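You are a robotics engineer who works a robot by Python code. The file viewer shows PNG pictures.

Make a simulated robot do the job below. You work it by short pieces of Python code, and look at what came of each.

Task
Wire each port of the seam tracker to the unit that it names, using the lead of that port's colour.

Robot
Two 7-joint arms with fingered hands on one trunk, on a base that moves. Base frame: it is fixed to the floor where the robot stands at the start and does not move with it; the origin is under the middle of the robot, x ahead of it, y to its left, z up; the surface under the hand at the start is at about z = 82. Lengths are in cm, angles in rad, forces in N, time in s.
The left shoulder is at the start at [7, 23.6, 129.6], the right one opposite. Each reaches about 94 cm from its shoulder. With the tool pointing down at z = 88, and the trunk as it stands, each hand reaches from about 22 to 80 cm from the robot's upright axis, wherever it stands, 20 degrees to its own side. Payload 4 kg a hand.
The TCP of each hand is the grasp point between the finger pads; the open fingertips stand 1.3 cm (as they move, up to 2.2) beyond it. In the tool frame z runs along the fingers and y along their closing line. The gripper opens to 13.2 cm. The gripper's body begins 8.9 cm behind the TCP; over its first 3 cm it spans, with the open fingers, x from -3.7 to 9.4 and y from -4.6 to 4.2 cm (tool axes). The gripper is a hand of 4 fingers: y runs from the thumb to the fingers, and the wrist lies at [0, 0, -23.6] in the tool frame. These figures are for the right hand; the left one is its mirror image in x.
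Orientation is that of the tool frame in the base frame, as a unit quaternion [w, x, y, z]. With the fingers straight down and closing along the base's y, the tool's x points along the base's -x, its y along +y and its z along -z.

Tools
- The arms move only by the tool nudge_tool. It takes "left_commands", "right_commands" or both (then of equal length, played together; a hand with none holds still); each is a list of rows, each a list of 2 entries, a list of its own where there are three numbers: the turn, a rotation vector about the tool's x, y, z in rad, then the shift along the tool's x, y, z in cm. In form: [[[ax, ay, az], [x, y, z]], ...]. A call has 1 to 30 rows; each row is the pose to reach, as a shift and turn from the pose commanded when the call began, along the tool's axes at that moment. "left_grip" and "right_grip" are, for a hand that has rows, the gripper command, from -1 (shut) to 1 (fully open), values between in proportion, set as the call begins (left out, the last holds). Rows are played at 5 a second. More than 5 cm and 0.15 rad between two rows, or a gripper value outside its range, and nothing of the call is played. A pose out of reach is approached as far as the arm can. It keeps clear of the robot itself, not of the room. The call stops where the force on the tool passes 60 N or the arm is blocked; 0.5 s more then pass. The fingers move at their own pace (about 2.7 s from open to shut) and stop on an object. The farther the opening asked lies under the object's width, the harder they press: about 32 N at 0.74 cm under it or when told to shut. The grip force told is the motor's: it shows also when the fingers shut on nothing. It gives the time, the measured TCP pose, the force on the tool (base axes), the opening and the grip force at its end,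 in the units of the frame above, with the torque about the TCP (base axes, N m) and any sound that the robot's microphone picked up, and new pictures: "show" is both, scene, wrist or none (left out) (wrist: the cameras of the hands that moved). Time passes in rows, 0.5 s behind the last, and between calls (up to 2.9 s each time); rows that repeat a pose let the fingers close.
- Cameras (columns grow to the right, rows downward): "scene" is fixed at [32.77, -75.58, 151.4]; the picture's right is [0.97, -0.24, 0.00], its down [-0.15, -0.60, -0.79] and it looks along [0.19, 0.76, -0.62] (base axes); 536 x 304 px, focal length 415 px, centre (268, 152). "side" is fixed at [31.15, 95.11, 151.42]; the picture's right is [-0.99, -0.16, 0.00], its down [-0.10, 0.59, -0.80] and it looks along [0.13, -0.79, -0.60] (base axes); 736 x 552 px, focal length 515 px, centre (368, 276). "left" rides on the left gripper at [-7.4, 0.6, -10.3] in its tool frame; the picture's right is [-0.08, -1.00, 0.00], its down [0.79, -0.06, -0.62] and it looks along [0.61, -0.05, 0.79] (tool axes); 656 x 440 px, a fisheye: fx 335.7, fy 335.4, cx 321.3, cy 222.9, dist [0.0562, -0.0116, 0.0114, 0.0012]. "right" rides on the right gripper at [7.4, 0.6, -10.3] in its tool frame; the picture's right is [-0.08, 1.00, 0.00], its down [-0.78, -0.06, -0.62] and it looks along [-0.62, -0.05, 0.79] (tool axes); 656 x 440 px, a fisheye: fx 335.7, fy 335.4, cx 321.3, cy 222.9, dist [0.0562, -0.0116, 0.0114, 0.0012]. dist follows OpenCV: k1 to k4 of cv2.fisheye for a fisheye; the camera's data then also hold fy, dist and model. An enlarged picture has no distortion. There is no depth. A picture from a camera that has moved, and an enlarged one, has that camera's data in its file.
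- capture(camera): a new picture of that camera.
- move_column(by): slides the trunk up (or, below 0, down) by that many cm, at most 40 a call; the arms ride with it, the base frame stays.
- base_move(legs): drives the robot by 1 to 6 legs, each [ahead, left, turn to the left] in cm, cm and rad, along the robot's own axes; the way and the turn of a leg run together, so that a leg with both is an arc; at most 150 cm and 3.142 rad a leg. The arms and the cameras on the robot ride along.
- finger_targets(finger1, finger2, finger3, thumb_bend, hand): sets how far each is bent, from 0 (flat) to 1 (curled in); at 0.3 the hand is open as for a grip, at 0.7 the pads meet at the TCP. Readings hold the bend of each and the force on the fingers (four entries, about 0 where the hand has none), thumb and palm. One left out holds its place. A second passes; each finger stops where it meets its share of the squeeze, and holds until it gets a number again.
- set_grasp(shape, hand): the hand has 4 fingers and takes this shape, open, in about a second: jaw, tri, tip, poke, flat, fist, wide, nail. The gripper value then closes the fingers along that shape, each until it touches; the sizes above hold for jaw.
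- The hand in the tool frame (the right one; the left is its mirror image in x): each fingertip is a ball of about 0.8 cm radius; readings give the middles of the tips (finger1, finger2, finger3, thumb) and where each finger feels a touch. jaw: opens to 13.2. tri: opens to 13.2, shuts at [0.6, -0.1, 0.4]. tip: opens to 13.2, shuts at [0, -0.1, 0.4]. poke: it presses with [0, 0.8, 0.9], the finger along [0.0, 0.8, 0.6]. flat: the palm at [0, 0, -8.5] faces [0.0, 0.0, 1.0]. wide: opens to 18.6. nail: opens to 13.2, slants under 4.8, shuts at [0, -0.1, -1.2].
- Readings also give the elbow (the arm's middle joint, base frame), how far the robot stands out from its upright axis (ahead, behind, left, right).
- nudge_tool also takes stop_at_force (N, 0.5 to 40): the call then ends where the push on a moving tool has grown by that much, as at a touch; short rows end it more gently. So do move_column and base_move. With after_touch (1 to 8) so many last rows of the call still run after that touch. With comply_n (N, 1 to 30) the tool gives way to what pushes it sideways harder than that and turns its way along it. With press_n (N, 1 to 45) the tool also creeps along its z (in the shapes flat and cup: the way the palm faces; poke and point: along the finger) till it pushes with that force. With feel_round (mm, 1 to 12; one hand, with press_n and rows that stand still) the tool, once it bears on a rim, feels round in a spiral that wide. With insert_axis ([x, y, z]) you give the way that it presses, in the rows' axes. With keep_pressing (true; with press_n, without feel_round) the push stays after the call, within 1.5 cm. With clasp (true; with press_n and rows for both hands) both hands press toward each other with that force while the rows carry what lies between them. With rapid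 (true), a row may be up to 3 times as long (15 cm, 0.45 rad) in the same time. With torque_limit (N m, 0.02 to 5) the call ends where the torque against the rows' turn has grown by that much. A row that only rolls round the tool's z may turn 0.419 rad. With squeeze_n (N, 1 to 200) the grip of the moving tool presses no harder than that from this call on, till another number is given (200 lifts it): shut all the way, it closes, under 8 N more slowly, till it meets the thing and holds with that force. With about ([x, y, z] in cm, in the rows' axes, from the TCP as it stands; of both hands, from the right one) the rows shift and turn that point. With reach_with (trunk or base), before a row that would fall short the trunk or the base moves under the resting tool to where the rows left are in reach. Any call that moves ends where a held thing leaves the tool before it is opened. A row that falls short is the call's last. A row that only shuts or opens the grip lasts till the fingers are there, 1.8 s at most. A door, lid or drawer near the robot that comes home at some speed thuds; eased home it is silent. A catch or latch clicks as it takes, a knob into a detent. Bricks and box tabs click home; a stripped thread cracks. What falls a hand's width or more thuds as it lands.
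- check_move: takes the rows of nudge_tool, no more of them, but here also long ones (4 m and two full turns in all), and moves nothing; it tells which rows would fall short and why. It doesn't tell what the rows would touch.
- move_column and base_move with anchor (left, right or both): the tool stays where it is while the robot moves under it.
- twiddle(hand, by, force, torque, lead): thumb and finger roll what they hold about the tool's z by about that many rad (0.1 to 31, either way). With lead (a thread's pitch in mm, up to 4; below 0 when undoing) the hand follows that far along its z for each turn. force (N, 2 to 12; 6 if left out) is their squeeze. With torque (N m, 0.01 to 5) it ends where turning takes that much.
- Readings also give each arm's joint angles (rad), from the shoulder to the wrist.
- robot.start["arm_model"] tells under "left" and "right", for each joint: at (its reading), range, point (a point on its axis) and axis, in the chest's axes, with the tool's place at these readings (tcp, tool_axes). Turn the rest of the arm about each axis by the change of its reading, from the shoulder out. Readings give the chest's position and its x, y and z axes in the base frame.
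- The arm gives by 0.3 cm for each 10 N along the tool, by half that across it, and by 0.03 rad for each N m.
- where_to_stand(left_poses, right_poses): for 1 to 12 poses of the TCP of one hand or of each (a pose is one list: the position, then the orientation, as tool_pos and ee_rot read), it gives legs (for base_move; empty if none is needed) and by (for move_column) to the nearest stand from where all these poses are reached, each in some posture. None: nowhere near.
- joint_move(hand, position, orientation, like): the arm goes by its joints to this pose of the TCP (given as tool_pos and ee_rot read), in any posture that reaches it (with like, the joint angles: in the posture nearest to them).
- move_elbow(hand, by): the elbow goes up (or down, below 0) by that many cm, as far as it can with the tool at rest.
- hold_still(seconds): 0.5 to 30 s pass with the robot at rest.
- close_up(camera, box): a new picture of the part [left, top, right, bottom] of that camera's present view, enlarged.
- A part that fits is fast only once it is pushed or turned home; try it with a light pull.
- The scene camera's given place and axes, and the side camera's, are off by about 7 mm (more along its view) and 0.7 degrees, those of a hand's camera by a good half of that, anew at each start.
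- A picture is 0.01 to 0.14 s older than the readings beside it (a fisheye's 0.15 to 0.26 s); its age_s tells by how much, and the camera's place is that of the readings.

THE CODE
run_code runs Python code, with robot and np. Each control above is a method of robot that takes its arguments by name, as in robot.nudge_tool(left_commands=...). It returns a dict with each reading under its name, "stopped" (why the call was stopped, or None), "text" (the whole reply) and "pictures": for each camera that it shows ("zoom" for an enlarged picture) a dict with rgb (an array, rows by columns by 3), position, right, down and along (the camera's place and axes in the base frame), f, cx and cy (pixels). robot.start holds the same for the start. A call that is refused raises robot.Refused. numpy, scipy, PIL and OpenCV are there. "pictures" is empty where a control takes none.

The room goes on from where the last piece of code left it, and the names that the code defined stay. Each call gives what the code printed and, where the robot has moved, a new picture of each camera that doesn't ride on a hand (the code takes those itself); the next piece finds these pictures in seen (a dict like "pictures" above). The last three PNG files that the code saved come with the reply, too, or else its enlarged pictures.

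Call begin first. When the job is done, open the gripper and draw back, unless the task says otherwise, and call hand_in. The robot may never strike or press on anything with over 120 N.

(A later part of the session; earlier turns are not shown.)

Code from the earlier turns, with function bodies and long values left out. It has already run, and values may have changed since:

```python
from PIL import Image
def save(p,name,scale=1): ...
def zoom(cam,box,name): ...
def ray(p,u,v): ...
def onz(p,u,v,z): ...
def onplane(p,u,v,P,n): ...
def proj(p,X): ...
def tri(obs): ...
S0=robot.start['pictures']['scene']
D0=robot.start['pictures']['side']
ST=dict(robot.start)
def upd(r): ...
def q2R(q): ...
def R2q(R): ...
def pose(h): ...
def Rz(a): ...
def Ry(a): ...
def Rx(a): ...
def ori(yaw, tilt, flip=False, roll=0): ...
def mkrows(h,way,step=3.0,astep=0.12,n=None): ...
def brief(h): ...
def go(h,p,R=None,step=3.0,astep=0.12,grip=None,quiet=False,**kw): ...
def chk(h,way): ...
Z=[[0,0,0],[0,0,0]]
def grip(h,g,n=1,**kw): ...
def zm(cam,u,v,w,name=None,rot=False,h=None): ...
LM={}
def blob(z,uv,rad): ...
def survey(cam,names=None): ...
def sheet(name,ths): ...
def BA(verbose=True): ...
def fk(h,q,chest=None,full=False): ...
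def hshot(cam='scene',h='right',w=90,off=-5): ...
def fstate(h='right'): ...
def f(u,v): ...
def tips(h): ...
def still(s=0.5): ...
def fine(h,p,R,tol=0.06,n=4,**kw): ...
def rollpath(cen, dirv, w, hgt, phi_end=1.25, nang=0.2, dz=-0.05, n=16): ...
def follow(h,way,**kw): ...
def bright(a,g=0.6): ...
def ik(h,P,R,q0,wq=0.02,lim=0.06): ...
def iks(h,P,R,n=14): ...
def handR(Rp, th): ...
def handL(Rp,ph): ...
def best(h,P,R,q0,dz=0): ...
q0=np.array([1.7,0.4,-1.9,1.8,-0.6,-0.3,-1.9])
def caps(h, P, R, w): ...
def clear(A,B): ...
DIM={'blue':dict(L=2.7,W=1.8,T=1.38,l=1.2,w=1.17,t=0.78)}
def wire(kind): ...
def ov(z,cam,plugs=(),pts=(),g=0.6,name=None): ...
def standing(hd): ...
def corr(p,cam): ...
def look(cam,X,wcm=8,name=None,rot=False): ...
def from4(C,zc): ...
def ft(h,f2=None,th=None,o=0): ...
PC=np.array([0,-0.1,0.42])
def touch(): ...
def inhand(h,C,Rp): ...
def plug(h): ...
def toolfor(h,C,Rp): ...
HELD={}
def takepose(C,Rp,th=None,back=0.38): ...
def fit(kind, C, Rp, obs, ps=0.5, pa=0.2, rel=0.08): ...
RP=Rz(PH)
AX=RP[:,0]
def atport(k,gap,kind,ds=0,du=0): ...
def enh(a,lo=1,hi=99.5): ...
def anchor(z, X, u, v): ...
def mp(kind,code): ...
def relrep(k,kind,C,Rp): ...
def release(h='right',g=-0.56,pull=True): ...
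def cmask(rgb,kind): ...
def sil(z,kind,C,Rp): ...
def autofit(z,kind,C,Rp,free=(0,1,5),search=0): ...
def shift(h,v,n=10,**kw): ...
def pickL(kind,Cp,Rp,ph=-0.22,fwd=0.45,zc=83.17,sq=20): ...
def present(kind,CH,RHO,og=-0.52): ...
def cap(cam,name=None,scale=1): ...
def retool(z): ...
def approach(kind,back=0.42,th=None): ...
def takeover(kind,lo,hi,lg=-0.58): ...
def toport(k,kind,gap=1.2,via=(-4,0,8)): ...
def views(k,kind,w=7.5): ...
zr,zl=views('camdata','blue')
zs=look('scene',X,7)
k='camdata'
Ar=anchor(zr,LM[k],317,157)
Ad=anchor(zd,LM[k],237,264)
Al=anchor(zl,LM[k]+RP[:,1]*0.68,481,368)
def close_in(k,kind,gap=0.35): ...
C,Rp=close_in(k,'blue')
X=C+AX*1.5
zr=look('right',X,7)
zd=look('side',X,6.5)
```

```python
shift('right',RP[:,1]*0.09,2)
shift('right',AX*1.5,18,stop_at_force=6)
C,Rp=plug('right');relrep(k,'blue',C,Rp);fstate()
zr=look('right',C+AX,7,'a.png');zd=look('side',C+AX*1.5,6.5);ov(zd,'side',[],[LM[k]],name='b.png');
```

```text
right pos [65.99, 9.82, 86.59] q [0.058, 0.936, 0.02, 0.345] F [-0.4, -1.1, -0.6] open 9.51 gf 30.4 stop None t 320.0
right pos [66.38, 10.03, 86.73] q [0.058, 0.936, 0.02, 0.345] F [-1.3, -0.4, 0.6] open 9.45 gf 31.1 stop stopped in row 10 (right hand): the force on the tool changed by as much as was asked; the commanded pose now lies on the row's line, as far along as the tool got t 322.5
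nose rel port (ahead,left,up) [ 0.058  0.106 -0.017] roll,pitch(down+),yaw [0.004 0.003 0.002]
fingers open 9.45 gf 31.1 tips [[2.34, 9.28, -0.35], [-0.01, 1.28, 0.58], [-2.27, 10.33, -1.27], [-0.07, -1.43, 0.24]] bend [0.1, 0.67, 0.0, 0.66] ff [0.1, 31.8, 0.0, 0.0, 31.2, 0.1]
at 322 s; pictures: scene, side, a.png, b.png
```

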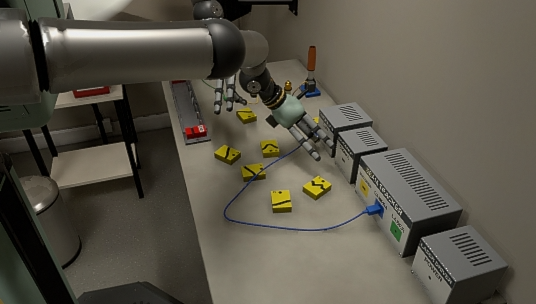

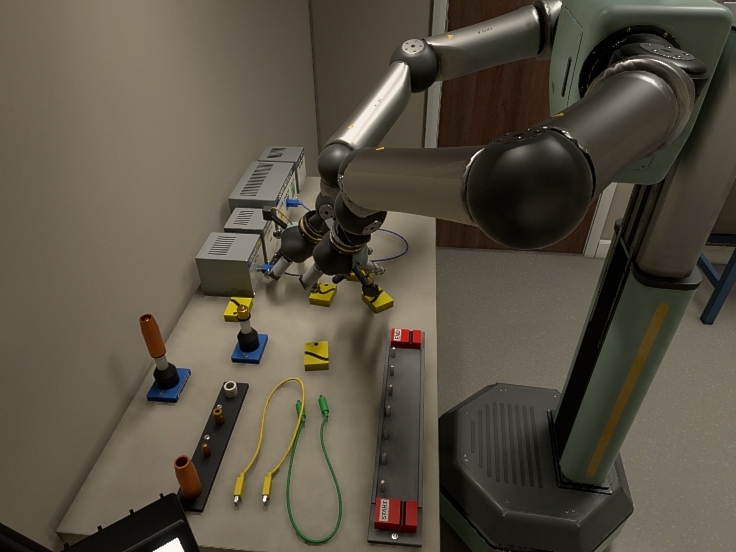

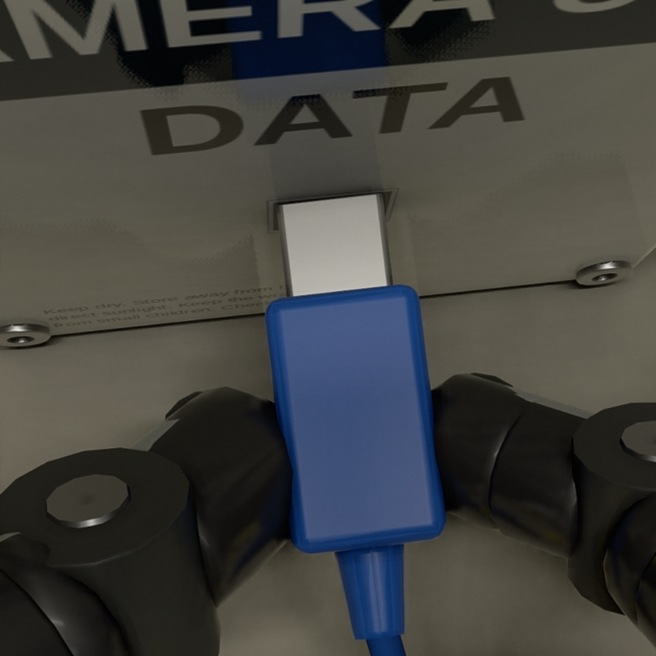

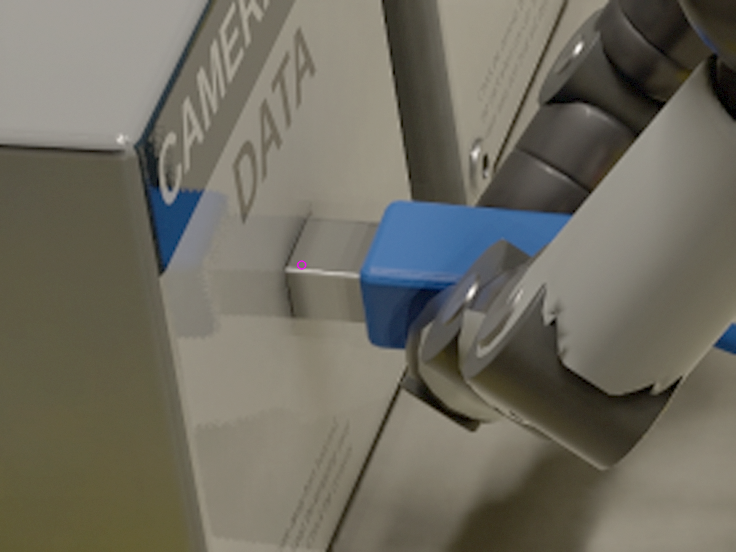

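```python
ft('right');fstate()
def feel(n=14,mm=2,rows=10):
    _,R=pose('right')
    r=upd(robot.nudge_tool(right_commands=[Z]*rows,press_n=n,feel_round=mm,insert_axis=(R.T@AX).tolist())); brief('right')
    print([l for l in r['text'].split('\n') if not l.startswith(('left_','right_','clock','trunk','robot x','stands','chest','right joints','left joints'))])
feel(14,2)
C,Rp=plug('right');relrep(k,'blue',C,Rp);fstate()
zr=look('right',C+AX,7,'a.png');zd=look('side',C+AX*1.5,6.5);ov(zd,'side',[],[LM[k]],name='b.png');
```

```text
fingers open 10.49 gf 31.4 tips [[2.22, 10.29, -1.3], [-0.01, 1.28, 0.58], [-2.28, 10.3, -1.18], [-0.07, -1.43, 0.24]] bend [0.01, 0.67, 0.0, 0.66] ff [0.0, 31.8, 0.0, 0.1, 31.1, 0.0]
right pos [67.64, 10.06, 86.79] q [0.056, 0.94, 0.014, 0.335] F [-4.7, -2.1, 3.1] open 10.48 gf 32.7 stop stopped in row 10 (right hand): it sank and bears again, or is held from two sides; the commanded pose is now the measured one t 330.4
['the right tool went since the first touch: [1.04, 0.07, 0.05]', 'heard: snap', 'stopped in row 10 (right hand): it sank and bears again, or is held from two sides; the commanded pose is now the measured one']
nose rel port (ahead,left,up) [ 1.311  0.023 -0.021] roll,pitch(down+),yaw [ 0.014  0.024 -0.009]
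fingers open 10.48 gf 32.7 tips [[2.22, 10.29, -1.3], [0.04, 1.37, 0.56], [-2.28, 10.3, -1.18], [0.03, -1.31, 0.06]] bend [0.01, 0.67, 0.0, 0.66] ff [0.0, 33.2, 0.0, 0.1, 31.4, 0.0]
at 330 s; pictures: scene, side, a.png, b.png
```

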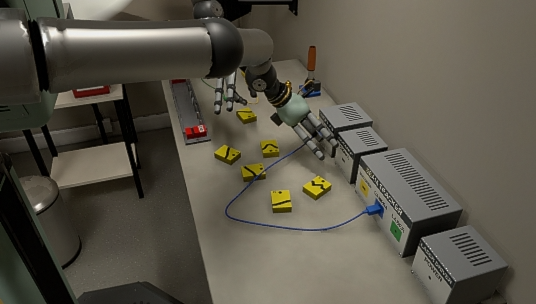

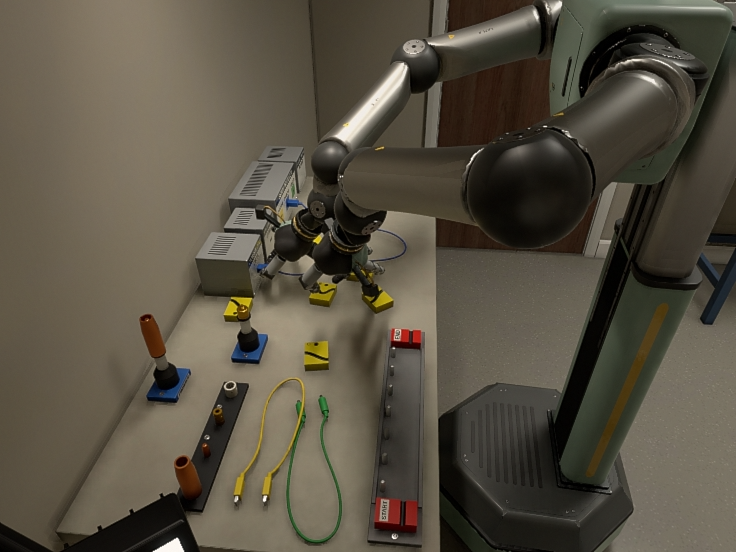

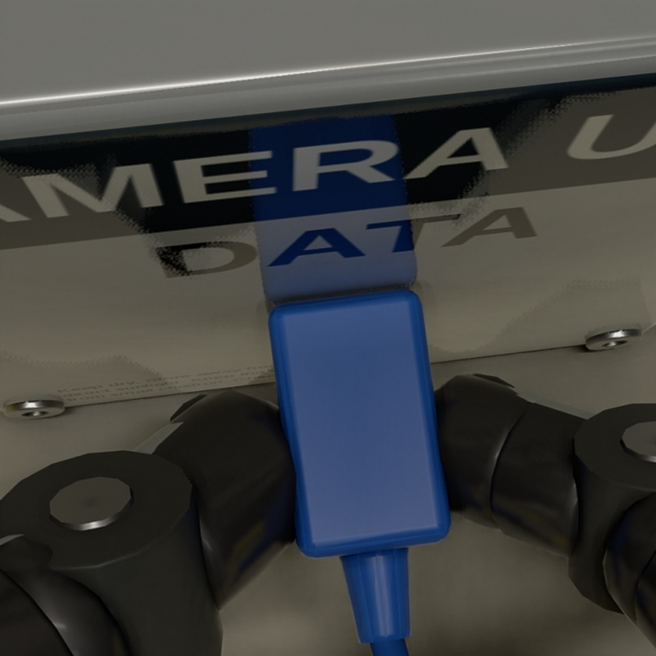

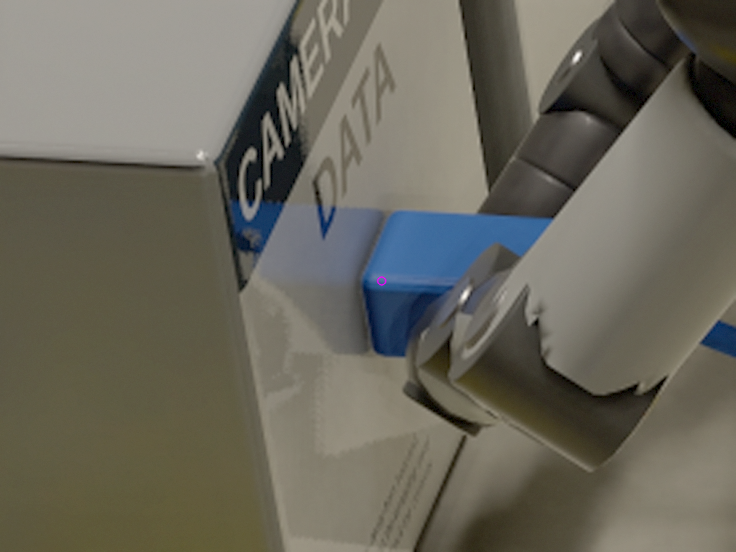

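```python
def release(h='right',g=-0.56,pull=1.5):
    P0,_=pose(h)
    for i in range(9):
        F=np.array(still(0.6)[h+'_force'])@AX
        if F>pull: break
        _,R=pose(h); d=R.T@(-AX*(0.1+max(0,-F)*0.03)); upd(robot.nudge_tool(**{h+'_commands':[[[0,0,0],(d*(j+1)/3).tolist()] for j in range(3)]})); touch() if 'heard' in ST['text'] else None
    print('pull',round(F,1),'moved',round(float((pose(h)[0]-P0)@AX),2))
    grip(h,g,3); fstate(h)
    P,R=pose(h); shift(h,-R[:,2]*2.0+[0,0,1.5],8,stop_at_force=5); shift(h,-R[:,2]*3+[0,0,2],4)
release()
Cb=atport(k,-1.25,'blue')
zd=look('side',Cb,7);ov(zd,'side',[('blue',Cb,RP)],name='b.png')
go('right',[56,-8,104],handR(Rz(0.2),0.6),step=2);go('right',[56,-30,104],handR(Rz(0.2),0.6),step=2)
print(chk('left',[([50,30,104],ori(1.57,-0.1)),([52,56,96],ori(1.57,-0.1))]))
go('left',[48,28,104],ori(1.57,-0.1),step=2);go('left',[51,54,99],ori(1.57,-0.1),step=2);still();print(ST['left_joint angles'])
cap('left','a.png');zy=look('left',[54.3,57,83],10,'c.png')
```

```text
pull 1.9 moved -0.03
tip open 3.09 gf 0.1 tips [[2.22, 10.29, -1.3], [0.01, 2.27, 0.54], [-2.29, 10.19, -1.18], [0.03, -2.44, 0.3]] bend [0.0, 0.61, 0.01, 0.6] ff [0.1, 0.0, 0.1, 0.0, 0.1, 0.1]
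right pos [66.23, 10.1, 89.63] q [0.055, 0.94, 0.015, 0.336] F [0.4, -0.4, -1.1] open 3.09 gf 0.1 stop None t 336.3
right pos [64.28, 10.59, 94.09] q [0.055, 0.94, 0.015, 0.336] F [-0.5, -0.2, -0.6] open 3.09 gf 0.0 stop None t 337.7
right pos [56.0, -8.05, 104.01] q [-0.028, 0.951, 0.095, 0.294] F [-0.1, -0.2, -0.1] open 3.09 gf 0.1 stop None t 340.6
right pos [55.86, -30.05, 103.95] q [-0.033, 0.95, 0.094, 0.295] F [-0.2, -1.3, 0.0] open 3.09 gf 0.1 stop None t 343.9
every row is in reach
left fingertips at the last pose, as now bent (base frame): [[41.9, 58.4, 96.9], [50.0, 55.9, 95.5], [41.9, 53.8, 97.4], [54.5, 55.9, 95.7]]
left pos [48.03, 28.05, 104.0] q [0.037, 0.706, -0.706, 0.034] F [0.0, -0.8, -1.1] open 2.89 gf 0.1 stop None t 346.6
left pos [51.44, 54.03, 98.9] q [-0.033, -0.706, 0.707, -0.037] F [0.5, 1.0, 0.4] open 2.89 gf 0.0 stop None t 350.4
[2.032, 1.143, -2.283, 1.342, -1.307, 0.34, -1.403]
at 351 s; pictures: scene, side, b.png, a.png, c.png
```

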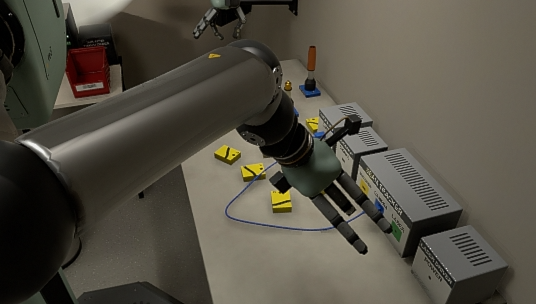

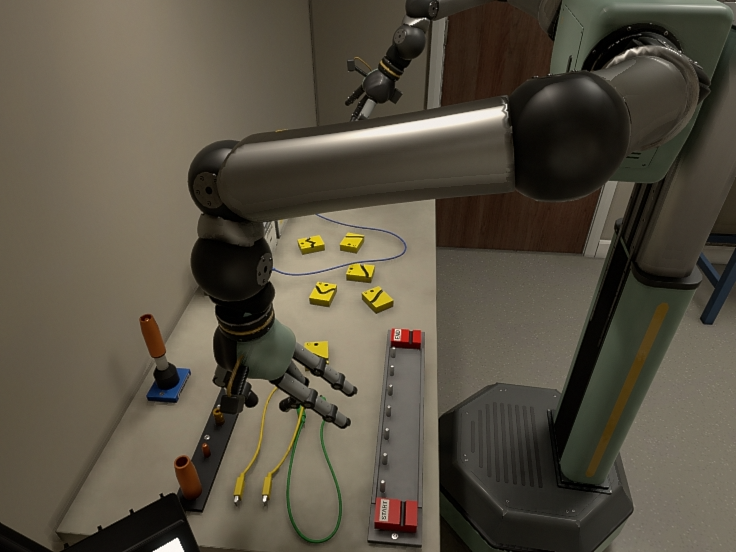

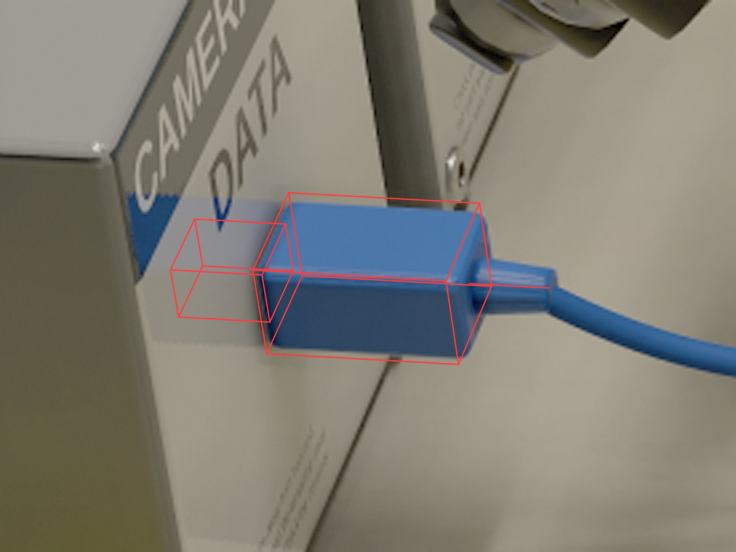

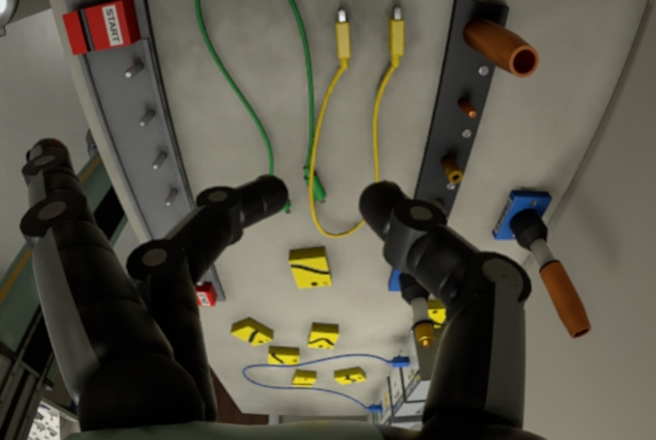

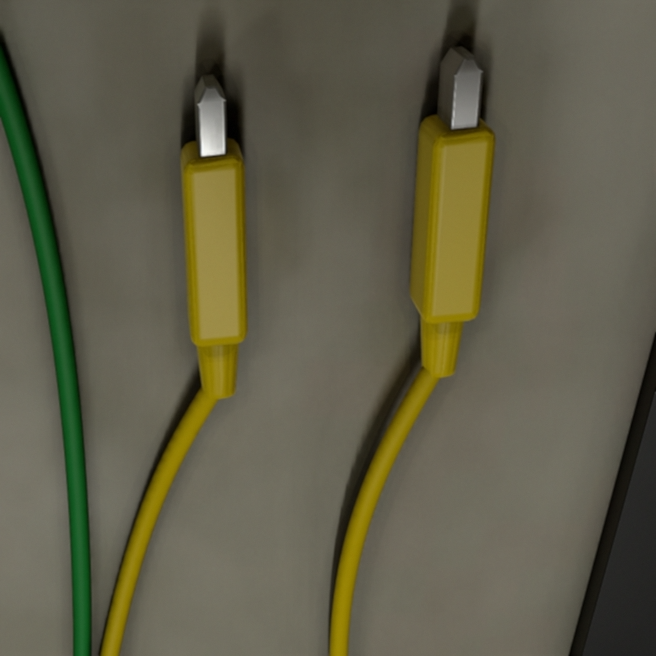

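```python
cl=corr(cap('left'),'left');D0c=corr(D0,'side');S0c=corr(S0,'scene')
for n,a,b in [('nozzle top',(525,62),(184,462)),('nozzle base',(476,33),(191,492)),('tip top',(474,113),(205.5,447)),('brass top',(455,177),(217.5,409)),('torch2 top',(581,331),(145.5,318))]:
    print(n,tri([(cl,*a),(D0c,*b)]))
print('torch1 top',tri([(cl,426,343),(D0c,242,309),(S0c,288,82)]),'base',onz(D0c,249,351,83))
def clen(c,pts,z=82.3):
    X=np.array([onz(c,*p,z) for p in pts]); return np.linalg.norm(np.diff(X,axis=0),axis=1).sum(),X[[0,len(X)//2,-1]]
print('yellow',clen(D0c,[(242,473),(252,460),(259,447),(262,425),(266,403),(275,387),(286,379),(297,379),(303,390),(303,410),(298,432),(290,452),(280,465),(269,473)]))
print('green',clen(D0c,[(303,422),(297,440),(291,465),(288,490),(289,515),(298,535),(314,543),(330,537),(340,520),(339,495),(331,468),(323,445),(322,428),(326,417)]))
for n,pp in dict(Y2=[(193,345),(246,343),(187,162),(243,161)],Y1=[(421,322),(479,319),(433,137),(495,133)]).items():
    Cc=np.array([onz(zy,*uv,83.8) for uv in pp]);print(n,from4(Cc,82.9),np.linalg.norm(Cc[0]-Cc[1]),np.linalg.norm(Cc[0]-Cc[2]))
print([onz(zy,*uv,83.5) for uv in [(200,156),(226,156),(211,86)]])
for CHx,hdg in [([47,36,97],0.9),([47,36,97],1.2),([45,33,97],0.7)]:
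    Rr=Rz(hdg)@Rx(np.pi/4)
    print(CHx,hdg,best('right',CHx,handR(Rr,0.7),q0),best('left',CHx,handL(Rr,-0.22),q0))
```

```text
nozzle top (array([62.344, 58.943, 90.751]), [0.19, 0.19])
nozzle base (array([63.082, 58.646, 82.45 ]), [0.12, 0.12])
tip top (array([62.79 , 53.294, 85.945]), [0.22, 0.22])
brass top (array([61.996, 48.807, 88.761]), [0.19, 0.19])
torch2 top (array([75.866, 40.34 , 97.804]), [0.12, 0.12])
torch1 top (array([64.664, 30.064, 92.674]), [0.1, 0.12, 0.03]) base [64.454 30.784 83.   ]
yellow (np.float64(41.1949451129333), array([[57.114, 54.491, 82.3  ],
       [54.022, 35.412, 82.3  ],
       [53.157, 53.854, 82.3  ]]))
green (np.float64(43.995196734438835), array([[50.569, 44.172, 82.3  ],
       [42.148, 61.638, 82.3  ],
       [47.103, 42.611, 82.3  ]]))
Y2 (array([52.703, 56.669, 82.9  ]), np.float64(1.7313502507477574)) 0.9080779293777689 2.6626423630587532
Y1 (array([56.539, 57.344, 82.9  ]), np.float64(1.740990690058139)) 0.9769247276723213 2.635794738076222
[array([52.265, 57.982, 83.5  ]), array([52.678, 58.016, 83.5  ]), array([52.322, 58.903, 83.5  ])]
[47, 36, 97] 0.9 (0.0, 0.28, array([ 1.35, -0.12, -1.83,  1.26, -0.32,  0.1 , -2.37]), array([ 40., -16., 122.])) (0.0, 0.54, array([ 0.02,  1.72, -0.56,  1.97, -0.33,  0.4 , -1.87]), array([ 10.,  58., 134.]))
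[47, 36, 97] 1.2 (0.0, 0.15, array([ 1.42, -0.25, -1.96,  0.97, -0.27,  0.57, -2.46]), array([ 39., -12., 124.])) (0.0, 0.37, array([ 0.33,  1.76, -0.93,  2.14, -0.19,  0.09, -1.65]), array([  7.,  58., 135.]))
[45, 33, 97] 0.7 (0.0, 0.4, array([ 1.3 ,  0.  , -1.79,  1.54, -0.31, -0.26, -2.3 ]), array([ 40., -21., 120.])) (0.0, 0.55, array([-0.08,  1.65, -0.36,  1.97, -0.54,  0.48, -2.05]), array([ 10.,  58., 132.]))
at 351 s; pictures: none, as the robot has not moved
```

```python
DIM['yellow']=dict(L=2.65,W=1.8,T=0.98,l=1.2,w=1.2,t=0.42,ch=0.17)
Cp=np.array([52.7,56.67,82.92]);Rp=standing(1.735);RL=handL(Rp,-0.22)
print(chk('left',[(Cp+[0,0.5,5],RL),(Cp+[0,0.5,0.6],RL)]))
go('left',Cp+[0,0.5,10],RL,step=2,grip=-0.66);go('left',Cp+[0,0.5,4.0],RL,step=1.2);still();fstate('left')
zl=look('left',Cp,7);Cp,Rp=autofit(zl,'yellow',Cp,Rp,search=0.8);ov(zl,'left',[('yellow',Cp,Rp)],name='a.png');print(ST['left_joint angles'])
zd=look('side',Cp+[3,0,3],16);ov(zd,'side',[('yellow',Cp,Rp)],name='b.png');
```

```text
every row is in reach
left fingertips at the last pose, as now bent (base frame): [[41.8, 57.9, 84.3], [50.3, 56.6, 83.1], [42.6, 53.4, 85.3], [54.7, 57.4, 83.3]]
left pos [52.42, 57.06, 92.74] q [0.073, 0.756, -0.645, 0.083] F [0.3, 0.3, -0.9] open 2.17 gf 0.0 stop None t 352.3
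left pos [52.77, 57.19, 87.3] q [0.072, 0.759, -0.641, 0.083] F [-0.2, 0.7, 0.1] open 2.16 gf 0.0 stop None t 353.8
tip open 2.16 gf 0.1 tips [[-2.32, 10.35, -1.26], [0.02, 1.91, 0.53], [2.31, 10.3, -1.21], [0.04, -2.1, 0.38]] bend [0.01, 0.63, 0.0, 0.63] ff [0.0, 0.1, 0.0, 0.1, 0.0, 0.0]
autofit [52.69  56.525 82.92 ] heading 1.729 score 0.92
[1.611, 1.061, -2.155, 0.976, -1.072, 0.534, -1.405]
at 354 s; pictures: scene, side, a.png, b.png
```

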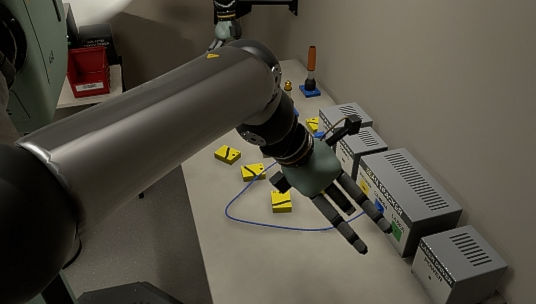

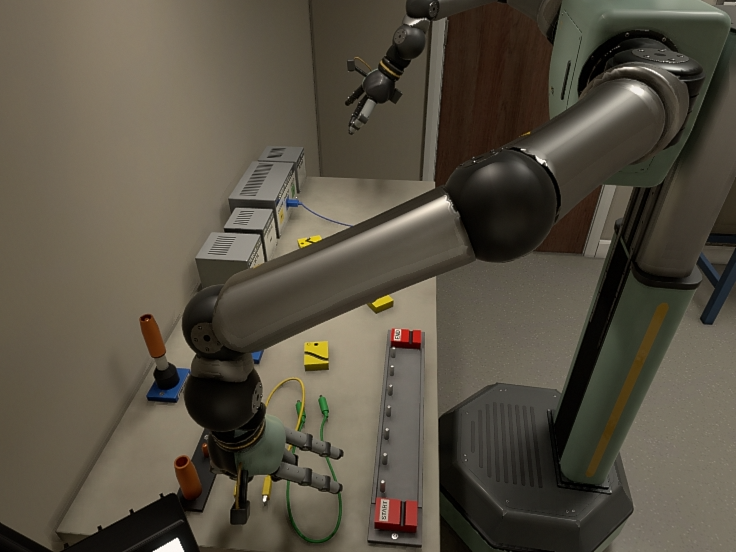

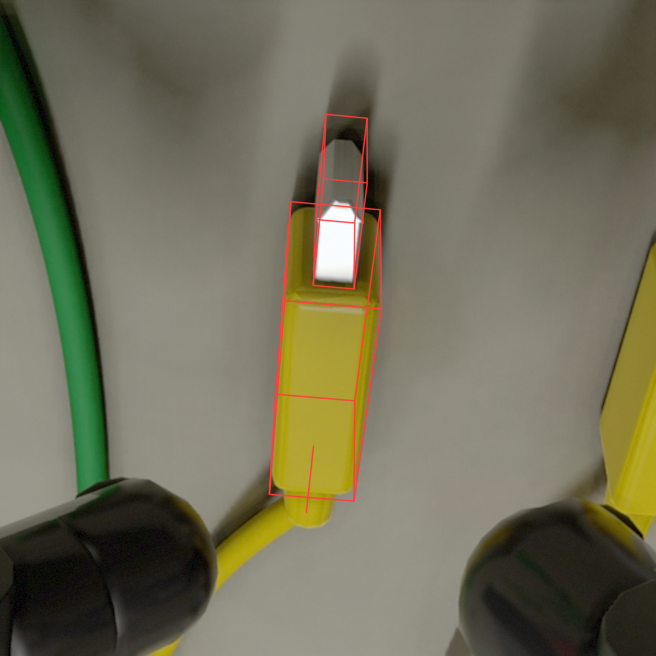

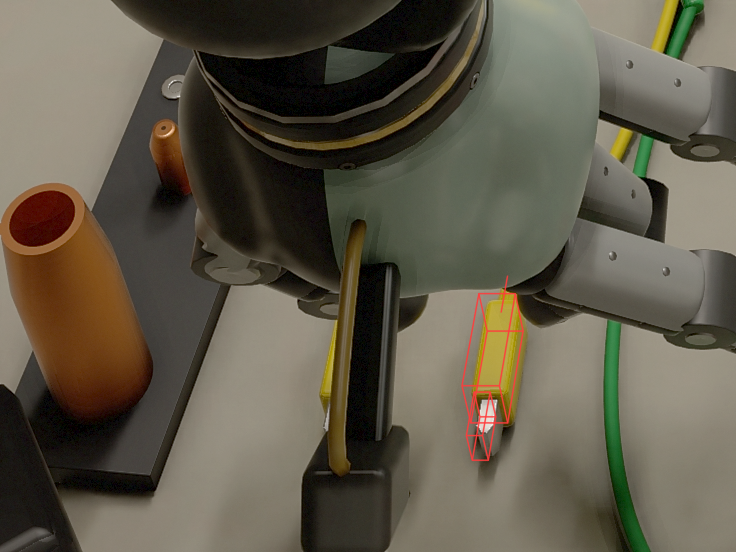

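```python
DIM['yellow'].update(l=1.0,T=0.96,L=2.6)
zl=pickL('yellow',Cp,Rp)
P,_=pose('left');go('left',P+[-2,-5,5],None,step=1.2);still()
zd=look('side',[52,48,83],30,'b.png')
```

```text
left pos [52.53, 57.09, 83.56] q [0.069, 0.759, -0.642, 0.083] F [0.8, -0.7, -0.2] open 2.16 gf 0.1 stop None t 357.6
tip open 0.58 gf 19.9 tips [[-2.2, 8.75, -0.21], [0.0, 0.88, 0.51], [2.3, 8.96, -0.24], [0.01, -1.2, 0.35]] bend [0.16, 0.69, 0.14, 0.68] ff [0.0, 18.1, 0.0, 0.0, 18.1, 0.0]
left pos [52.58, 56.97, 86.63] q [0.07, 0.758, -0.643, 0.084] F [-0.7, -0.2, -0.4] open 0.58 gf 19.9 stop None t 360.6
fingers open 10.38 gf 18.1 tips [[-2.39, 10.41, -1.26], [0.0, 0.88, 0.51], [2.26, 9.68, -0.7], [0.01, -1.2, 0.35]] bend [0.0, 0.69, 0.06, 0.68] ff [0.1, 18.1, 0.1, 0.0, 18.1, 0.1]
['left_touch: [-, [0.04, 0.52, 0.49], -, [0.02, -0.54, 0.29]]']
left pos [50.52, 52.11, 91.67] q [0.069, 0.759, -0.643, 0.084] F [0.1, -0.4, -0.4] open 10.37 gf 18.6 stop None t 363.9
at 365 s; pictures: scene, side, a.png, b.png
```

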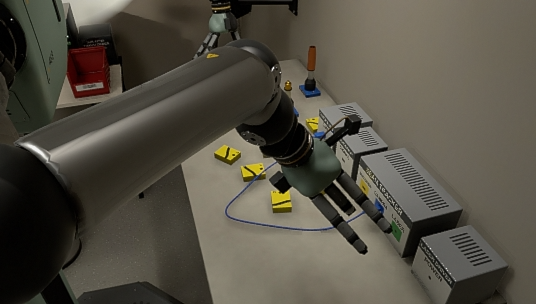

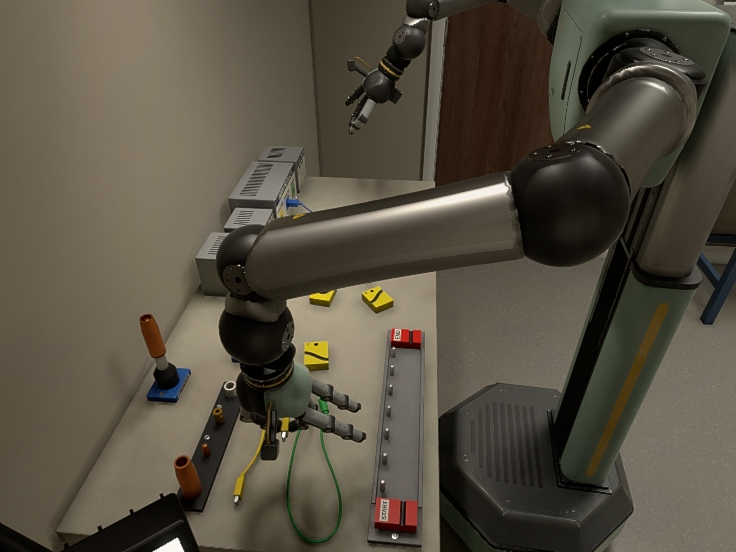

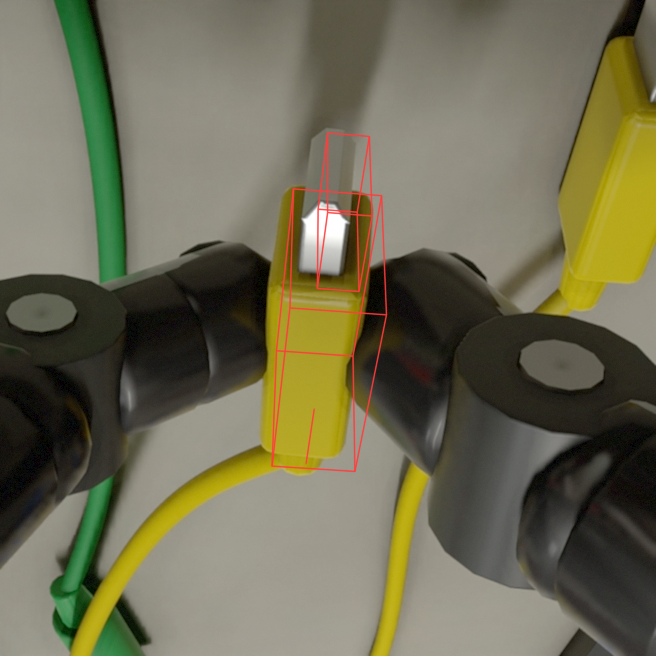

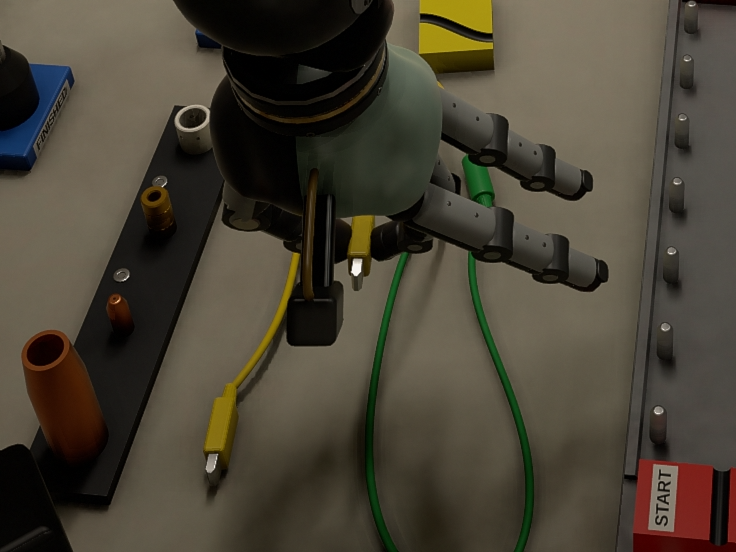

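```python
RHY=Rz(0.7)@Rx(np.pi/4)
T,R=toolfor('left',np.array([45,40,94.]),Rz(1.2)@Rx(1.3));go('left',T,R,step=1.2,astep=0.07)
T,R=toolfor('left',np.array([43,31,96.]),RHY);print(chk('left',[(T,R)]).split('\n')[0]);go('left',T,R,step=1.0,astep=0.07,stop_at_force=6);still()
print(ST['left_joint angles'],ST['left_elbow'])
zd=look('side',[50,42,85],34,'b.png');zs=look('scene',[50,42,85],34,'a.png');cap('left','c.png');
```

```text
left pos [44.95, 40.48, 94.52] q [-0.015, -0.545, 0.82, -0.173] F [-0.7, 0.2, -0.1] open 10.37 gf 18.3 stop None t 367.3
every row is in reach
left pos [42.95, 31.88, 96.39] q [0.037, -0.279, 0.875, -0.394] F [0.1, 0.0, -0.4] open 10.37 gf 18.2 stop None t 371.6
[1.71, 1.658, -2.066, 2.051, -0.674, 0.407, -2.084] [6.91, 58.44, 128.57]
at 372 s; pictures: scene, side, b.png, a.png, c.png
```

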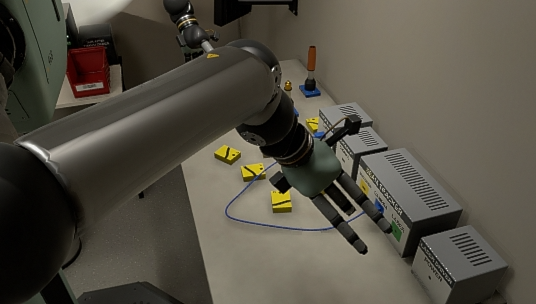

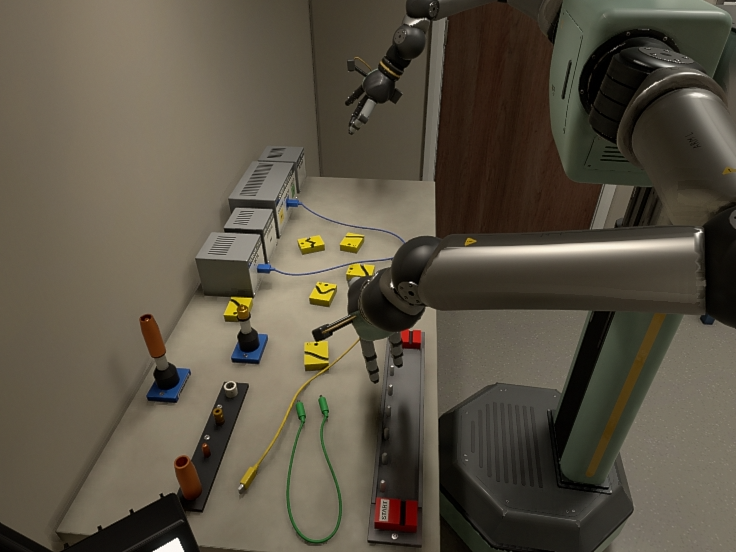

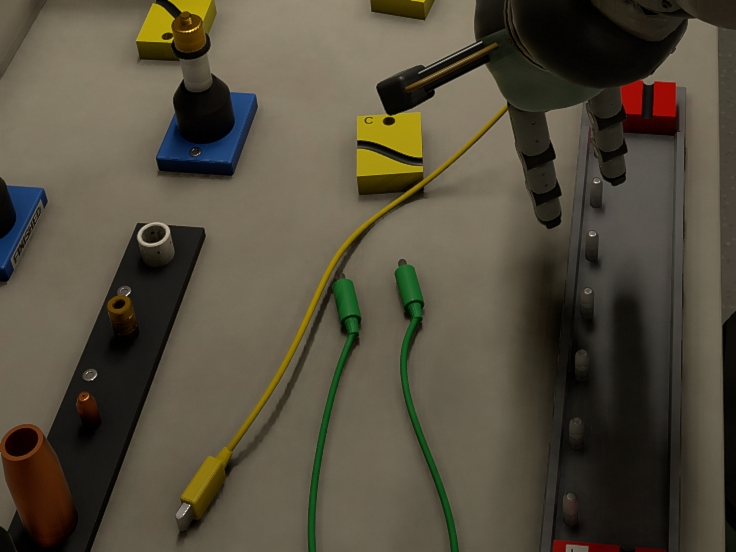

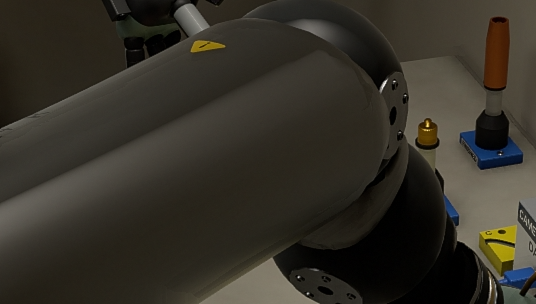

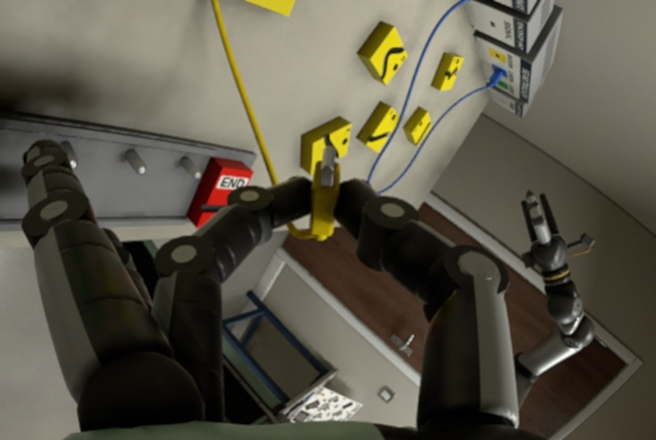

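```python
P,_=pose('left');go('left',P+[-5,-2.5,0],None,step=0.4,stop_at_force=6)
T,R=toolfor('left',np.array([43,32,96.]),RHY);go('left',T,R,step=0.8);still()
zd=look('side',[52,46,83],24,'b.png')
z2=look('side',[53.5,52,83],9);Cy,Ry_=autofit(z2,'yellow',np.array([53.5,52,82.92]),standing(1.0),search=2.4);ov(z2,'side',[('yellow',Cy,Ry_)],name='a.png')
RL=handL(Ry_,-0.22);T=Cy+Ry_[:,0]*0.45+[0,0,0.25]-RL@PC
OBST=[('nozzle',np.array([62.9,58.7,82]),np.array([62.4,58.9,90.7]),1.5),('ctip',np.array([62.8,53.3,82]),np.array([62.8,53.3,86]),0.6),('brass',np.array([62.2,48.8,82]),np.array([62,48.8,88.7]),0.9),('white',np.array([61.5,42.5,82]),np.array([61.5,42.5,85.5]),1.2),('torch1',np.array([64.6,30.5,82]),np.array([64.6,30.1,92.7]),1.8),('torch2',np.array([75.8,40.3,82]),np.array([75.8,40.3,97.8]),1.8)]
print(clear(caps('left',T,RL,2.2),OBST))
```

```text
left pos [37.86, 29.2, 96.26] q [0.036, -0.279, 0.875, -0.394] F [-0.3, -1.2, 0.3] open 10.37 gf 17.8 stop None t 375.6
left pos [43.15, 32.82, 96.4] q [0.036, -0.279, 0.875, -0.394] F [-0.6, -0.5, -0.6] open 10.37 gf 17.9 stop None t 377.7
autofit [51.977 47.043 82.92 ] heading 1.12 score 0.89
[(2.34, 'cam', 'nozzle'), (3.36, 't2', 'brass'), (3.51, 't1', 'brass')]
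at 378 s; pictures: scene, side, b.png, a.png
```

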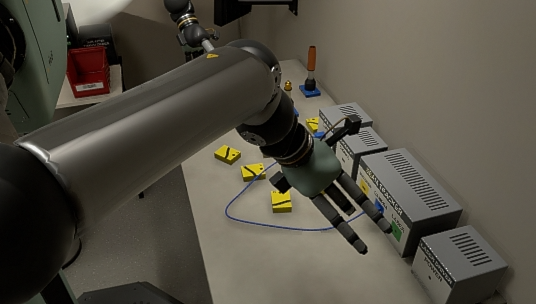

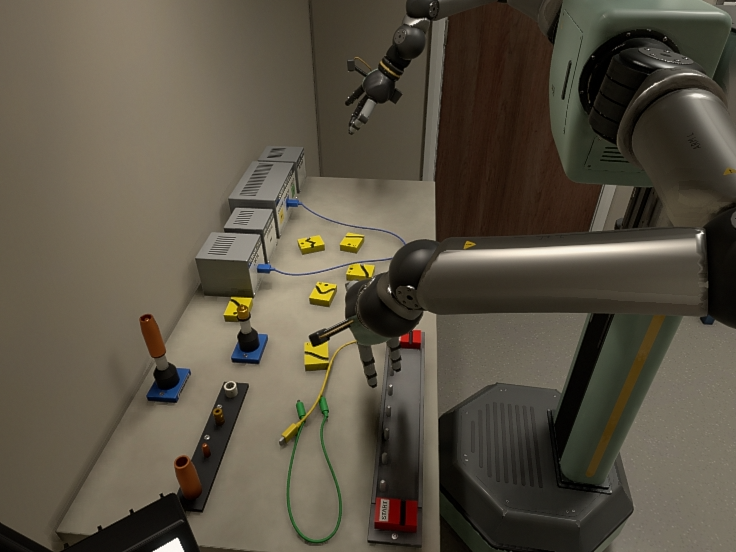

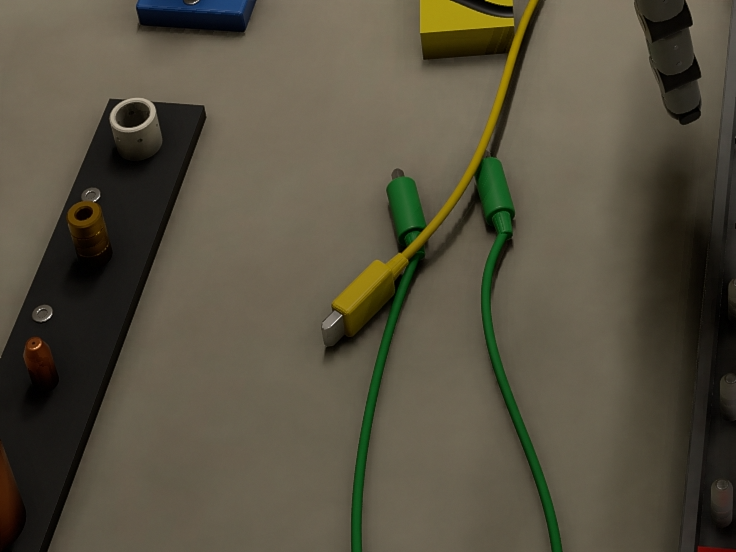

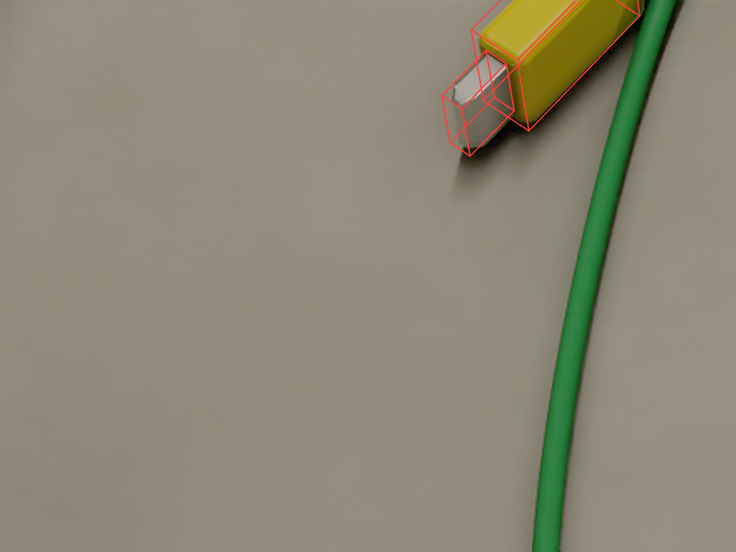

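```python
C,Rp=plug('left');T,R=takepose(C,Rp)
print(chk('right',[(np.array([50,0,108]),R),(T-R[:,2]*12,R),(T,R)]))
go('right',[48,0,108],R,step=2.5)
zr,zl=present('yellow',np.array([44,32,97.]),RHY);cap('right','a.png');
```

```text
every row is in reach
right fingertips at the last pose, as now bent (base frame): [[49.3, 25.1, 90.6], [43.8, 30.6, 94.2], [45.2, 24.6, 88.5], [41.6, 32.9, 97.6]]
right pos [48.22, -0.01, 107.86] q [-0.448, 0.859, 0.177, 0.173] F [-0.4, -0.6, -0.8] open 3.09 gf 0.0 stop None t 381.7
every row is in reach
left pos [44.14, 32.87, 97.39] q [0.035, -0.276, 0.878, -0.391] F [0.4, 0.3, 0.7] open 10.37 gf 18.0 stop None t 382.3
every row is in reach
right pos [42.75, 27.89, 99.84] q [-0.447, 0.859, 0.176, 0.175] F [-1.0, 0.3, -0.3] open 3.25 gf 0.1 stop None t 388.1
[1.398, 0.161, -1.813, 1.817, -0.304, -0.335, -2.213]
at 389 s; pictures: scene, side, b.png, c.png, a.png
```

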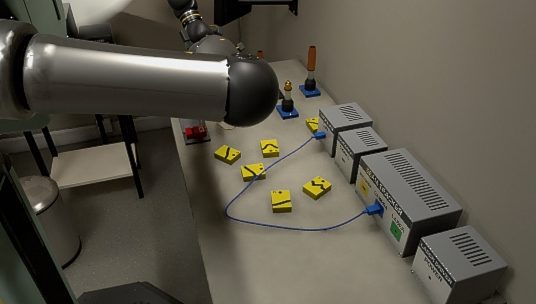

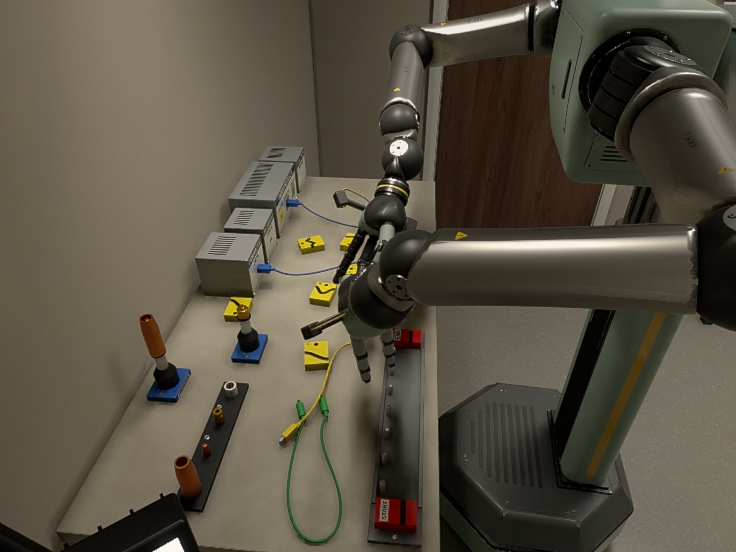

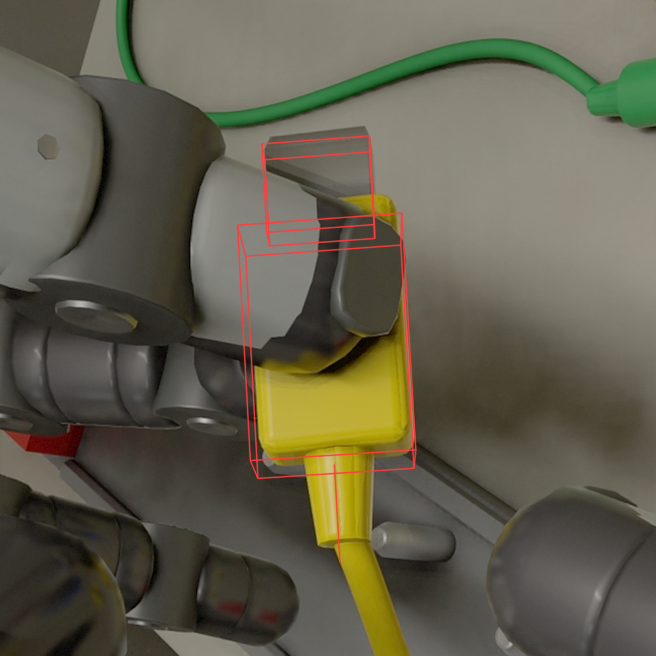

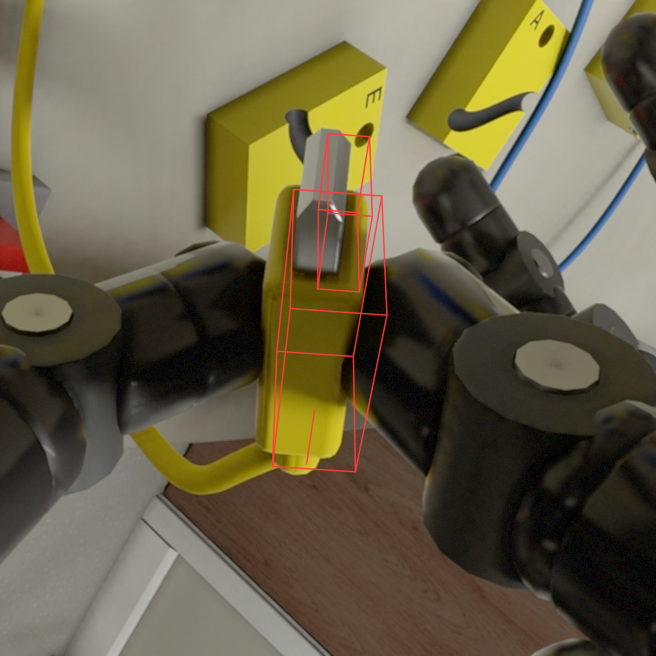

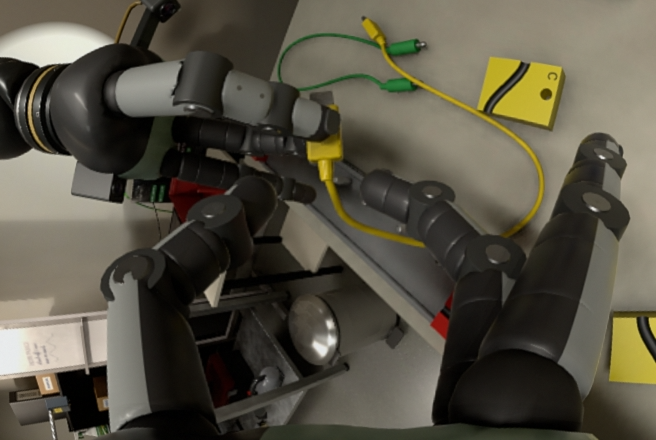

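```python
C,Rp=plug('left')
C,Rp=fit('yellow',C,Rp,[(zr,[(('r',1,1),258,448),(('r',-1,1),409,439),(('f',-1,1),392,194),(('c',1,1),264,146),(('c',-1,1),370,137),(('e',0,0),345,543),(('r',1,-1),269,466),(('r',-1,-1),416,454)]),
 (zl,[(('r',1,-1),256,454),(('r',1,1),341,459),(('t',1,0),322,201),(('t',-1,0),329,129),(('f',-1,-1),280,185),(('f',-1,1),367,191),(('b',1,-1),294,268),(('b',1,1),341,271),(('f',1,-1),263,288),(('f',1,1),362,293)])],rel=0.06)
HELD['left']=inhand('left',C,Rp);print(HELD['left'])
grip('right',-0.58,2)
zr,zl=approach('yellow')
```

```text
shift(a,s,u) [ 0.194 -0.035 -0.148] turn [-0.058  0.024  0.006] off [-0.042 -0.011 -0.023] rms 0.05
(array([ 0.195, -0.011,  0.715]), array([[-0.975,  0.223, -0.006],
       [ 0.019,  0.056, -0.998],
       [-0.223, -0.973, -0.058]]))
[(0.13, 't1', 't0'), (0.18, 't1', 't1'), (0.29, 't0', 't0')]
right pos [43.47, 29.94, 98.2] q [-0.423, 0.867, 0.195, 0.178] F [0.4, 0.2, 0.3] open 2.91 gf 0.1 stop None t 391.6
right pos [43.63, 31.55, 97.23] q [-0.425, 0.867, 0.19, 0.18] F [-0.5, -0.2, -0.4] open 2.91 gf 0.1 stop None t 394.8
['left_touch: [-, [0.0, 0.57, 0.4], -, [-0.03, -0.44, 0.33]]']
[array([-0.47, -1.95,  0.03]), array([-0.61,  2.42,  0.18])]
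at 395 s; pictures: scene, side, a.png, b.png
```

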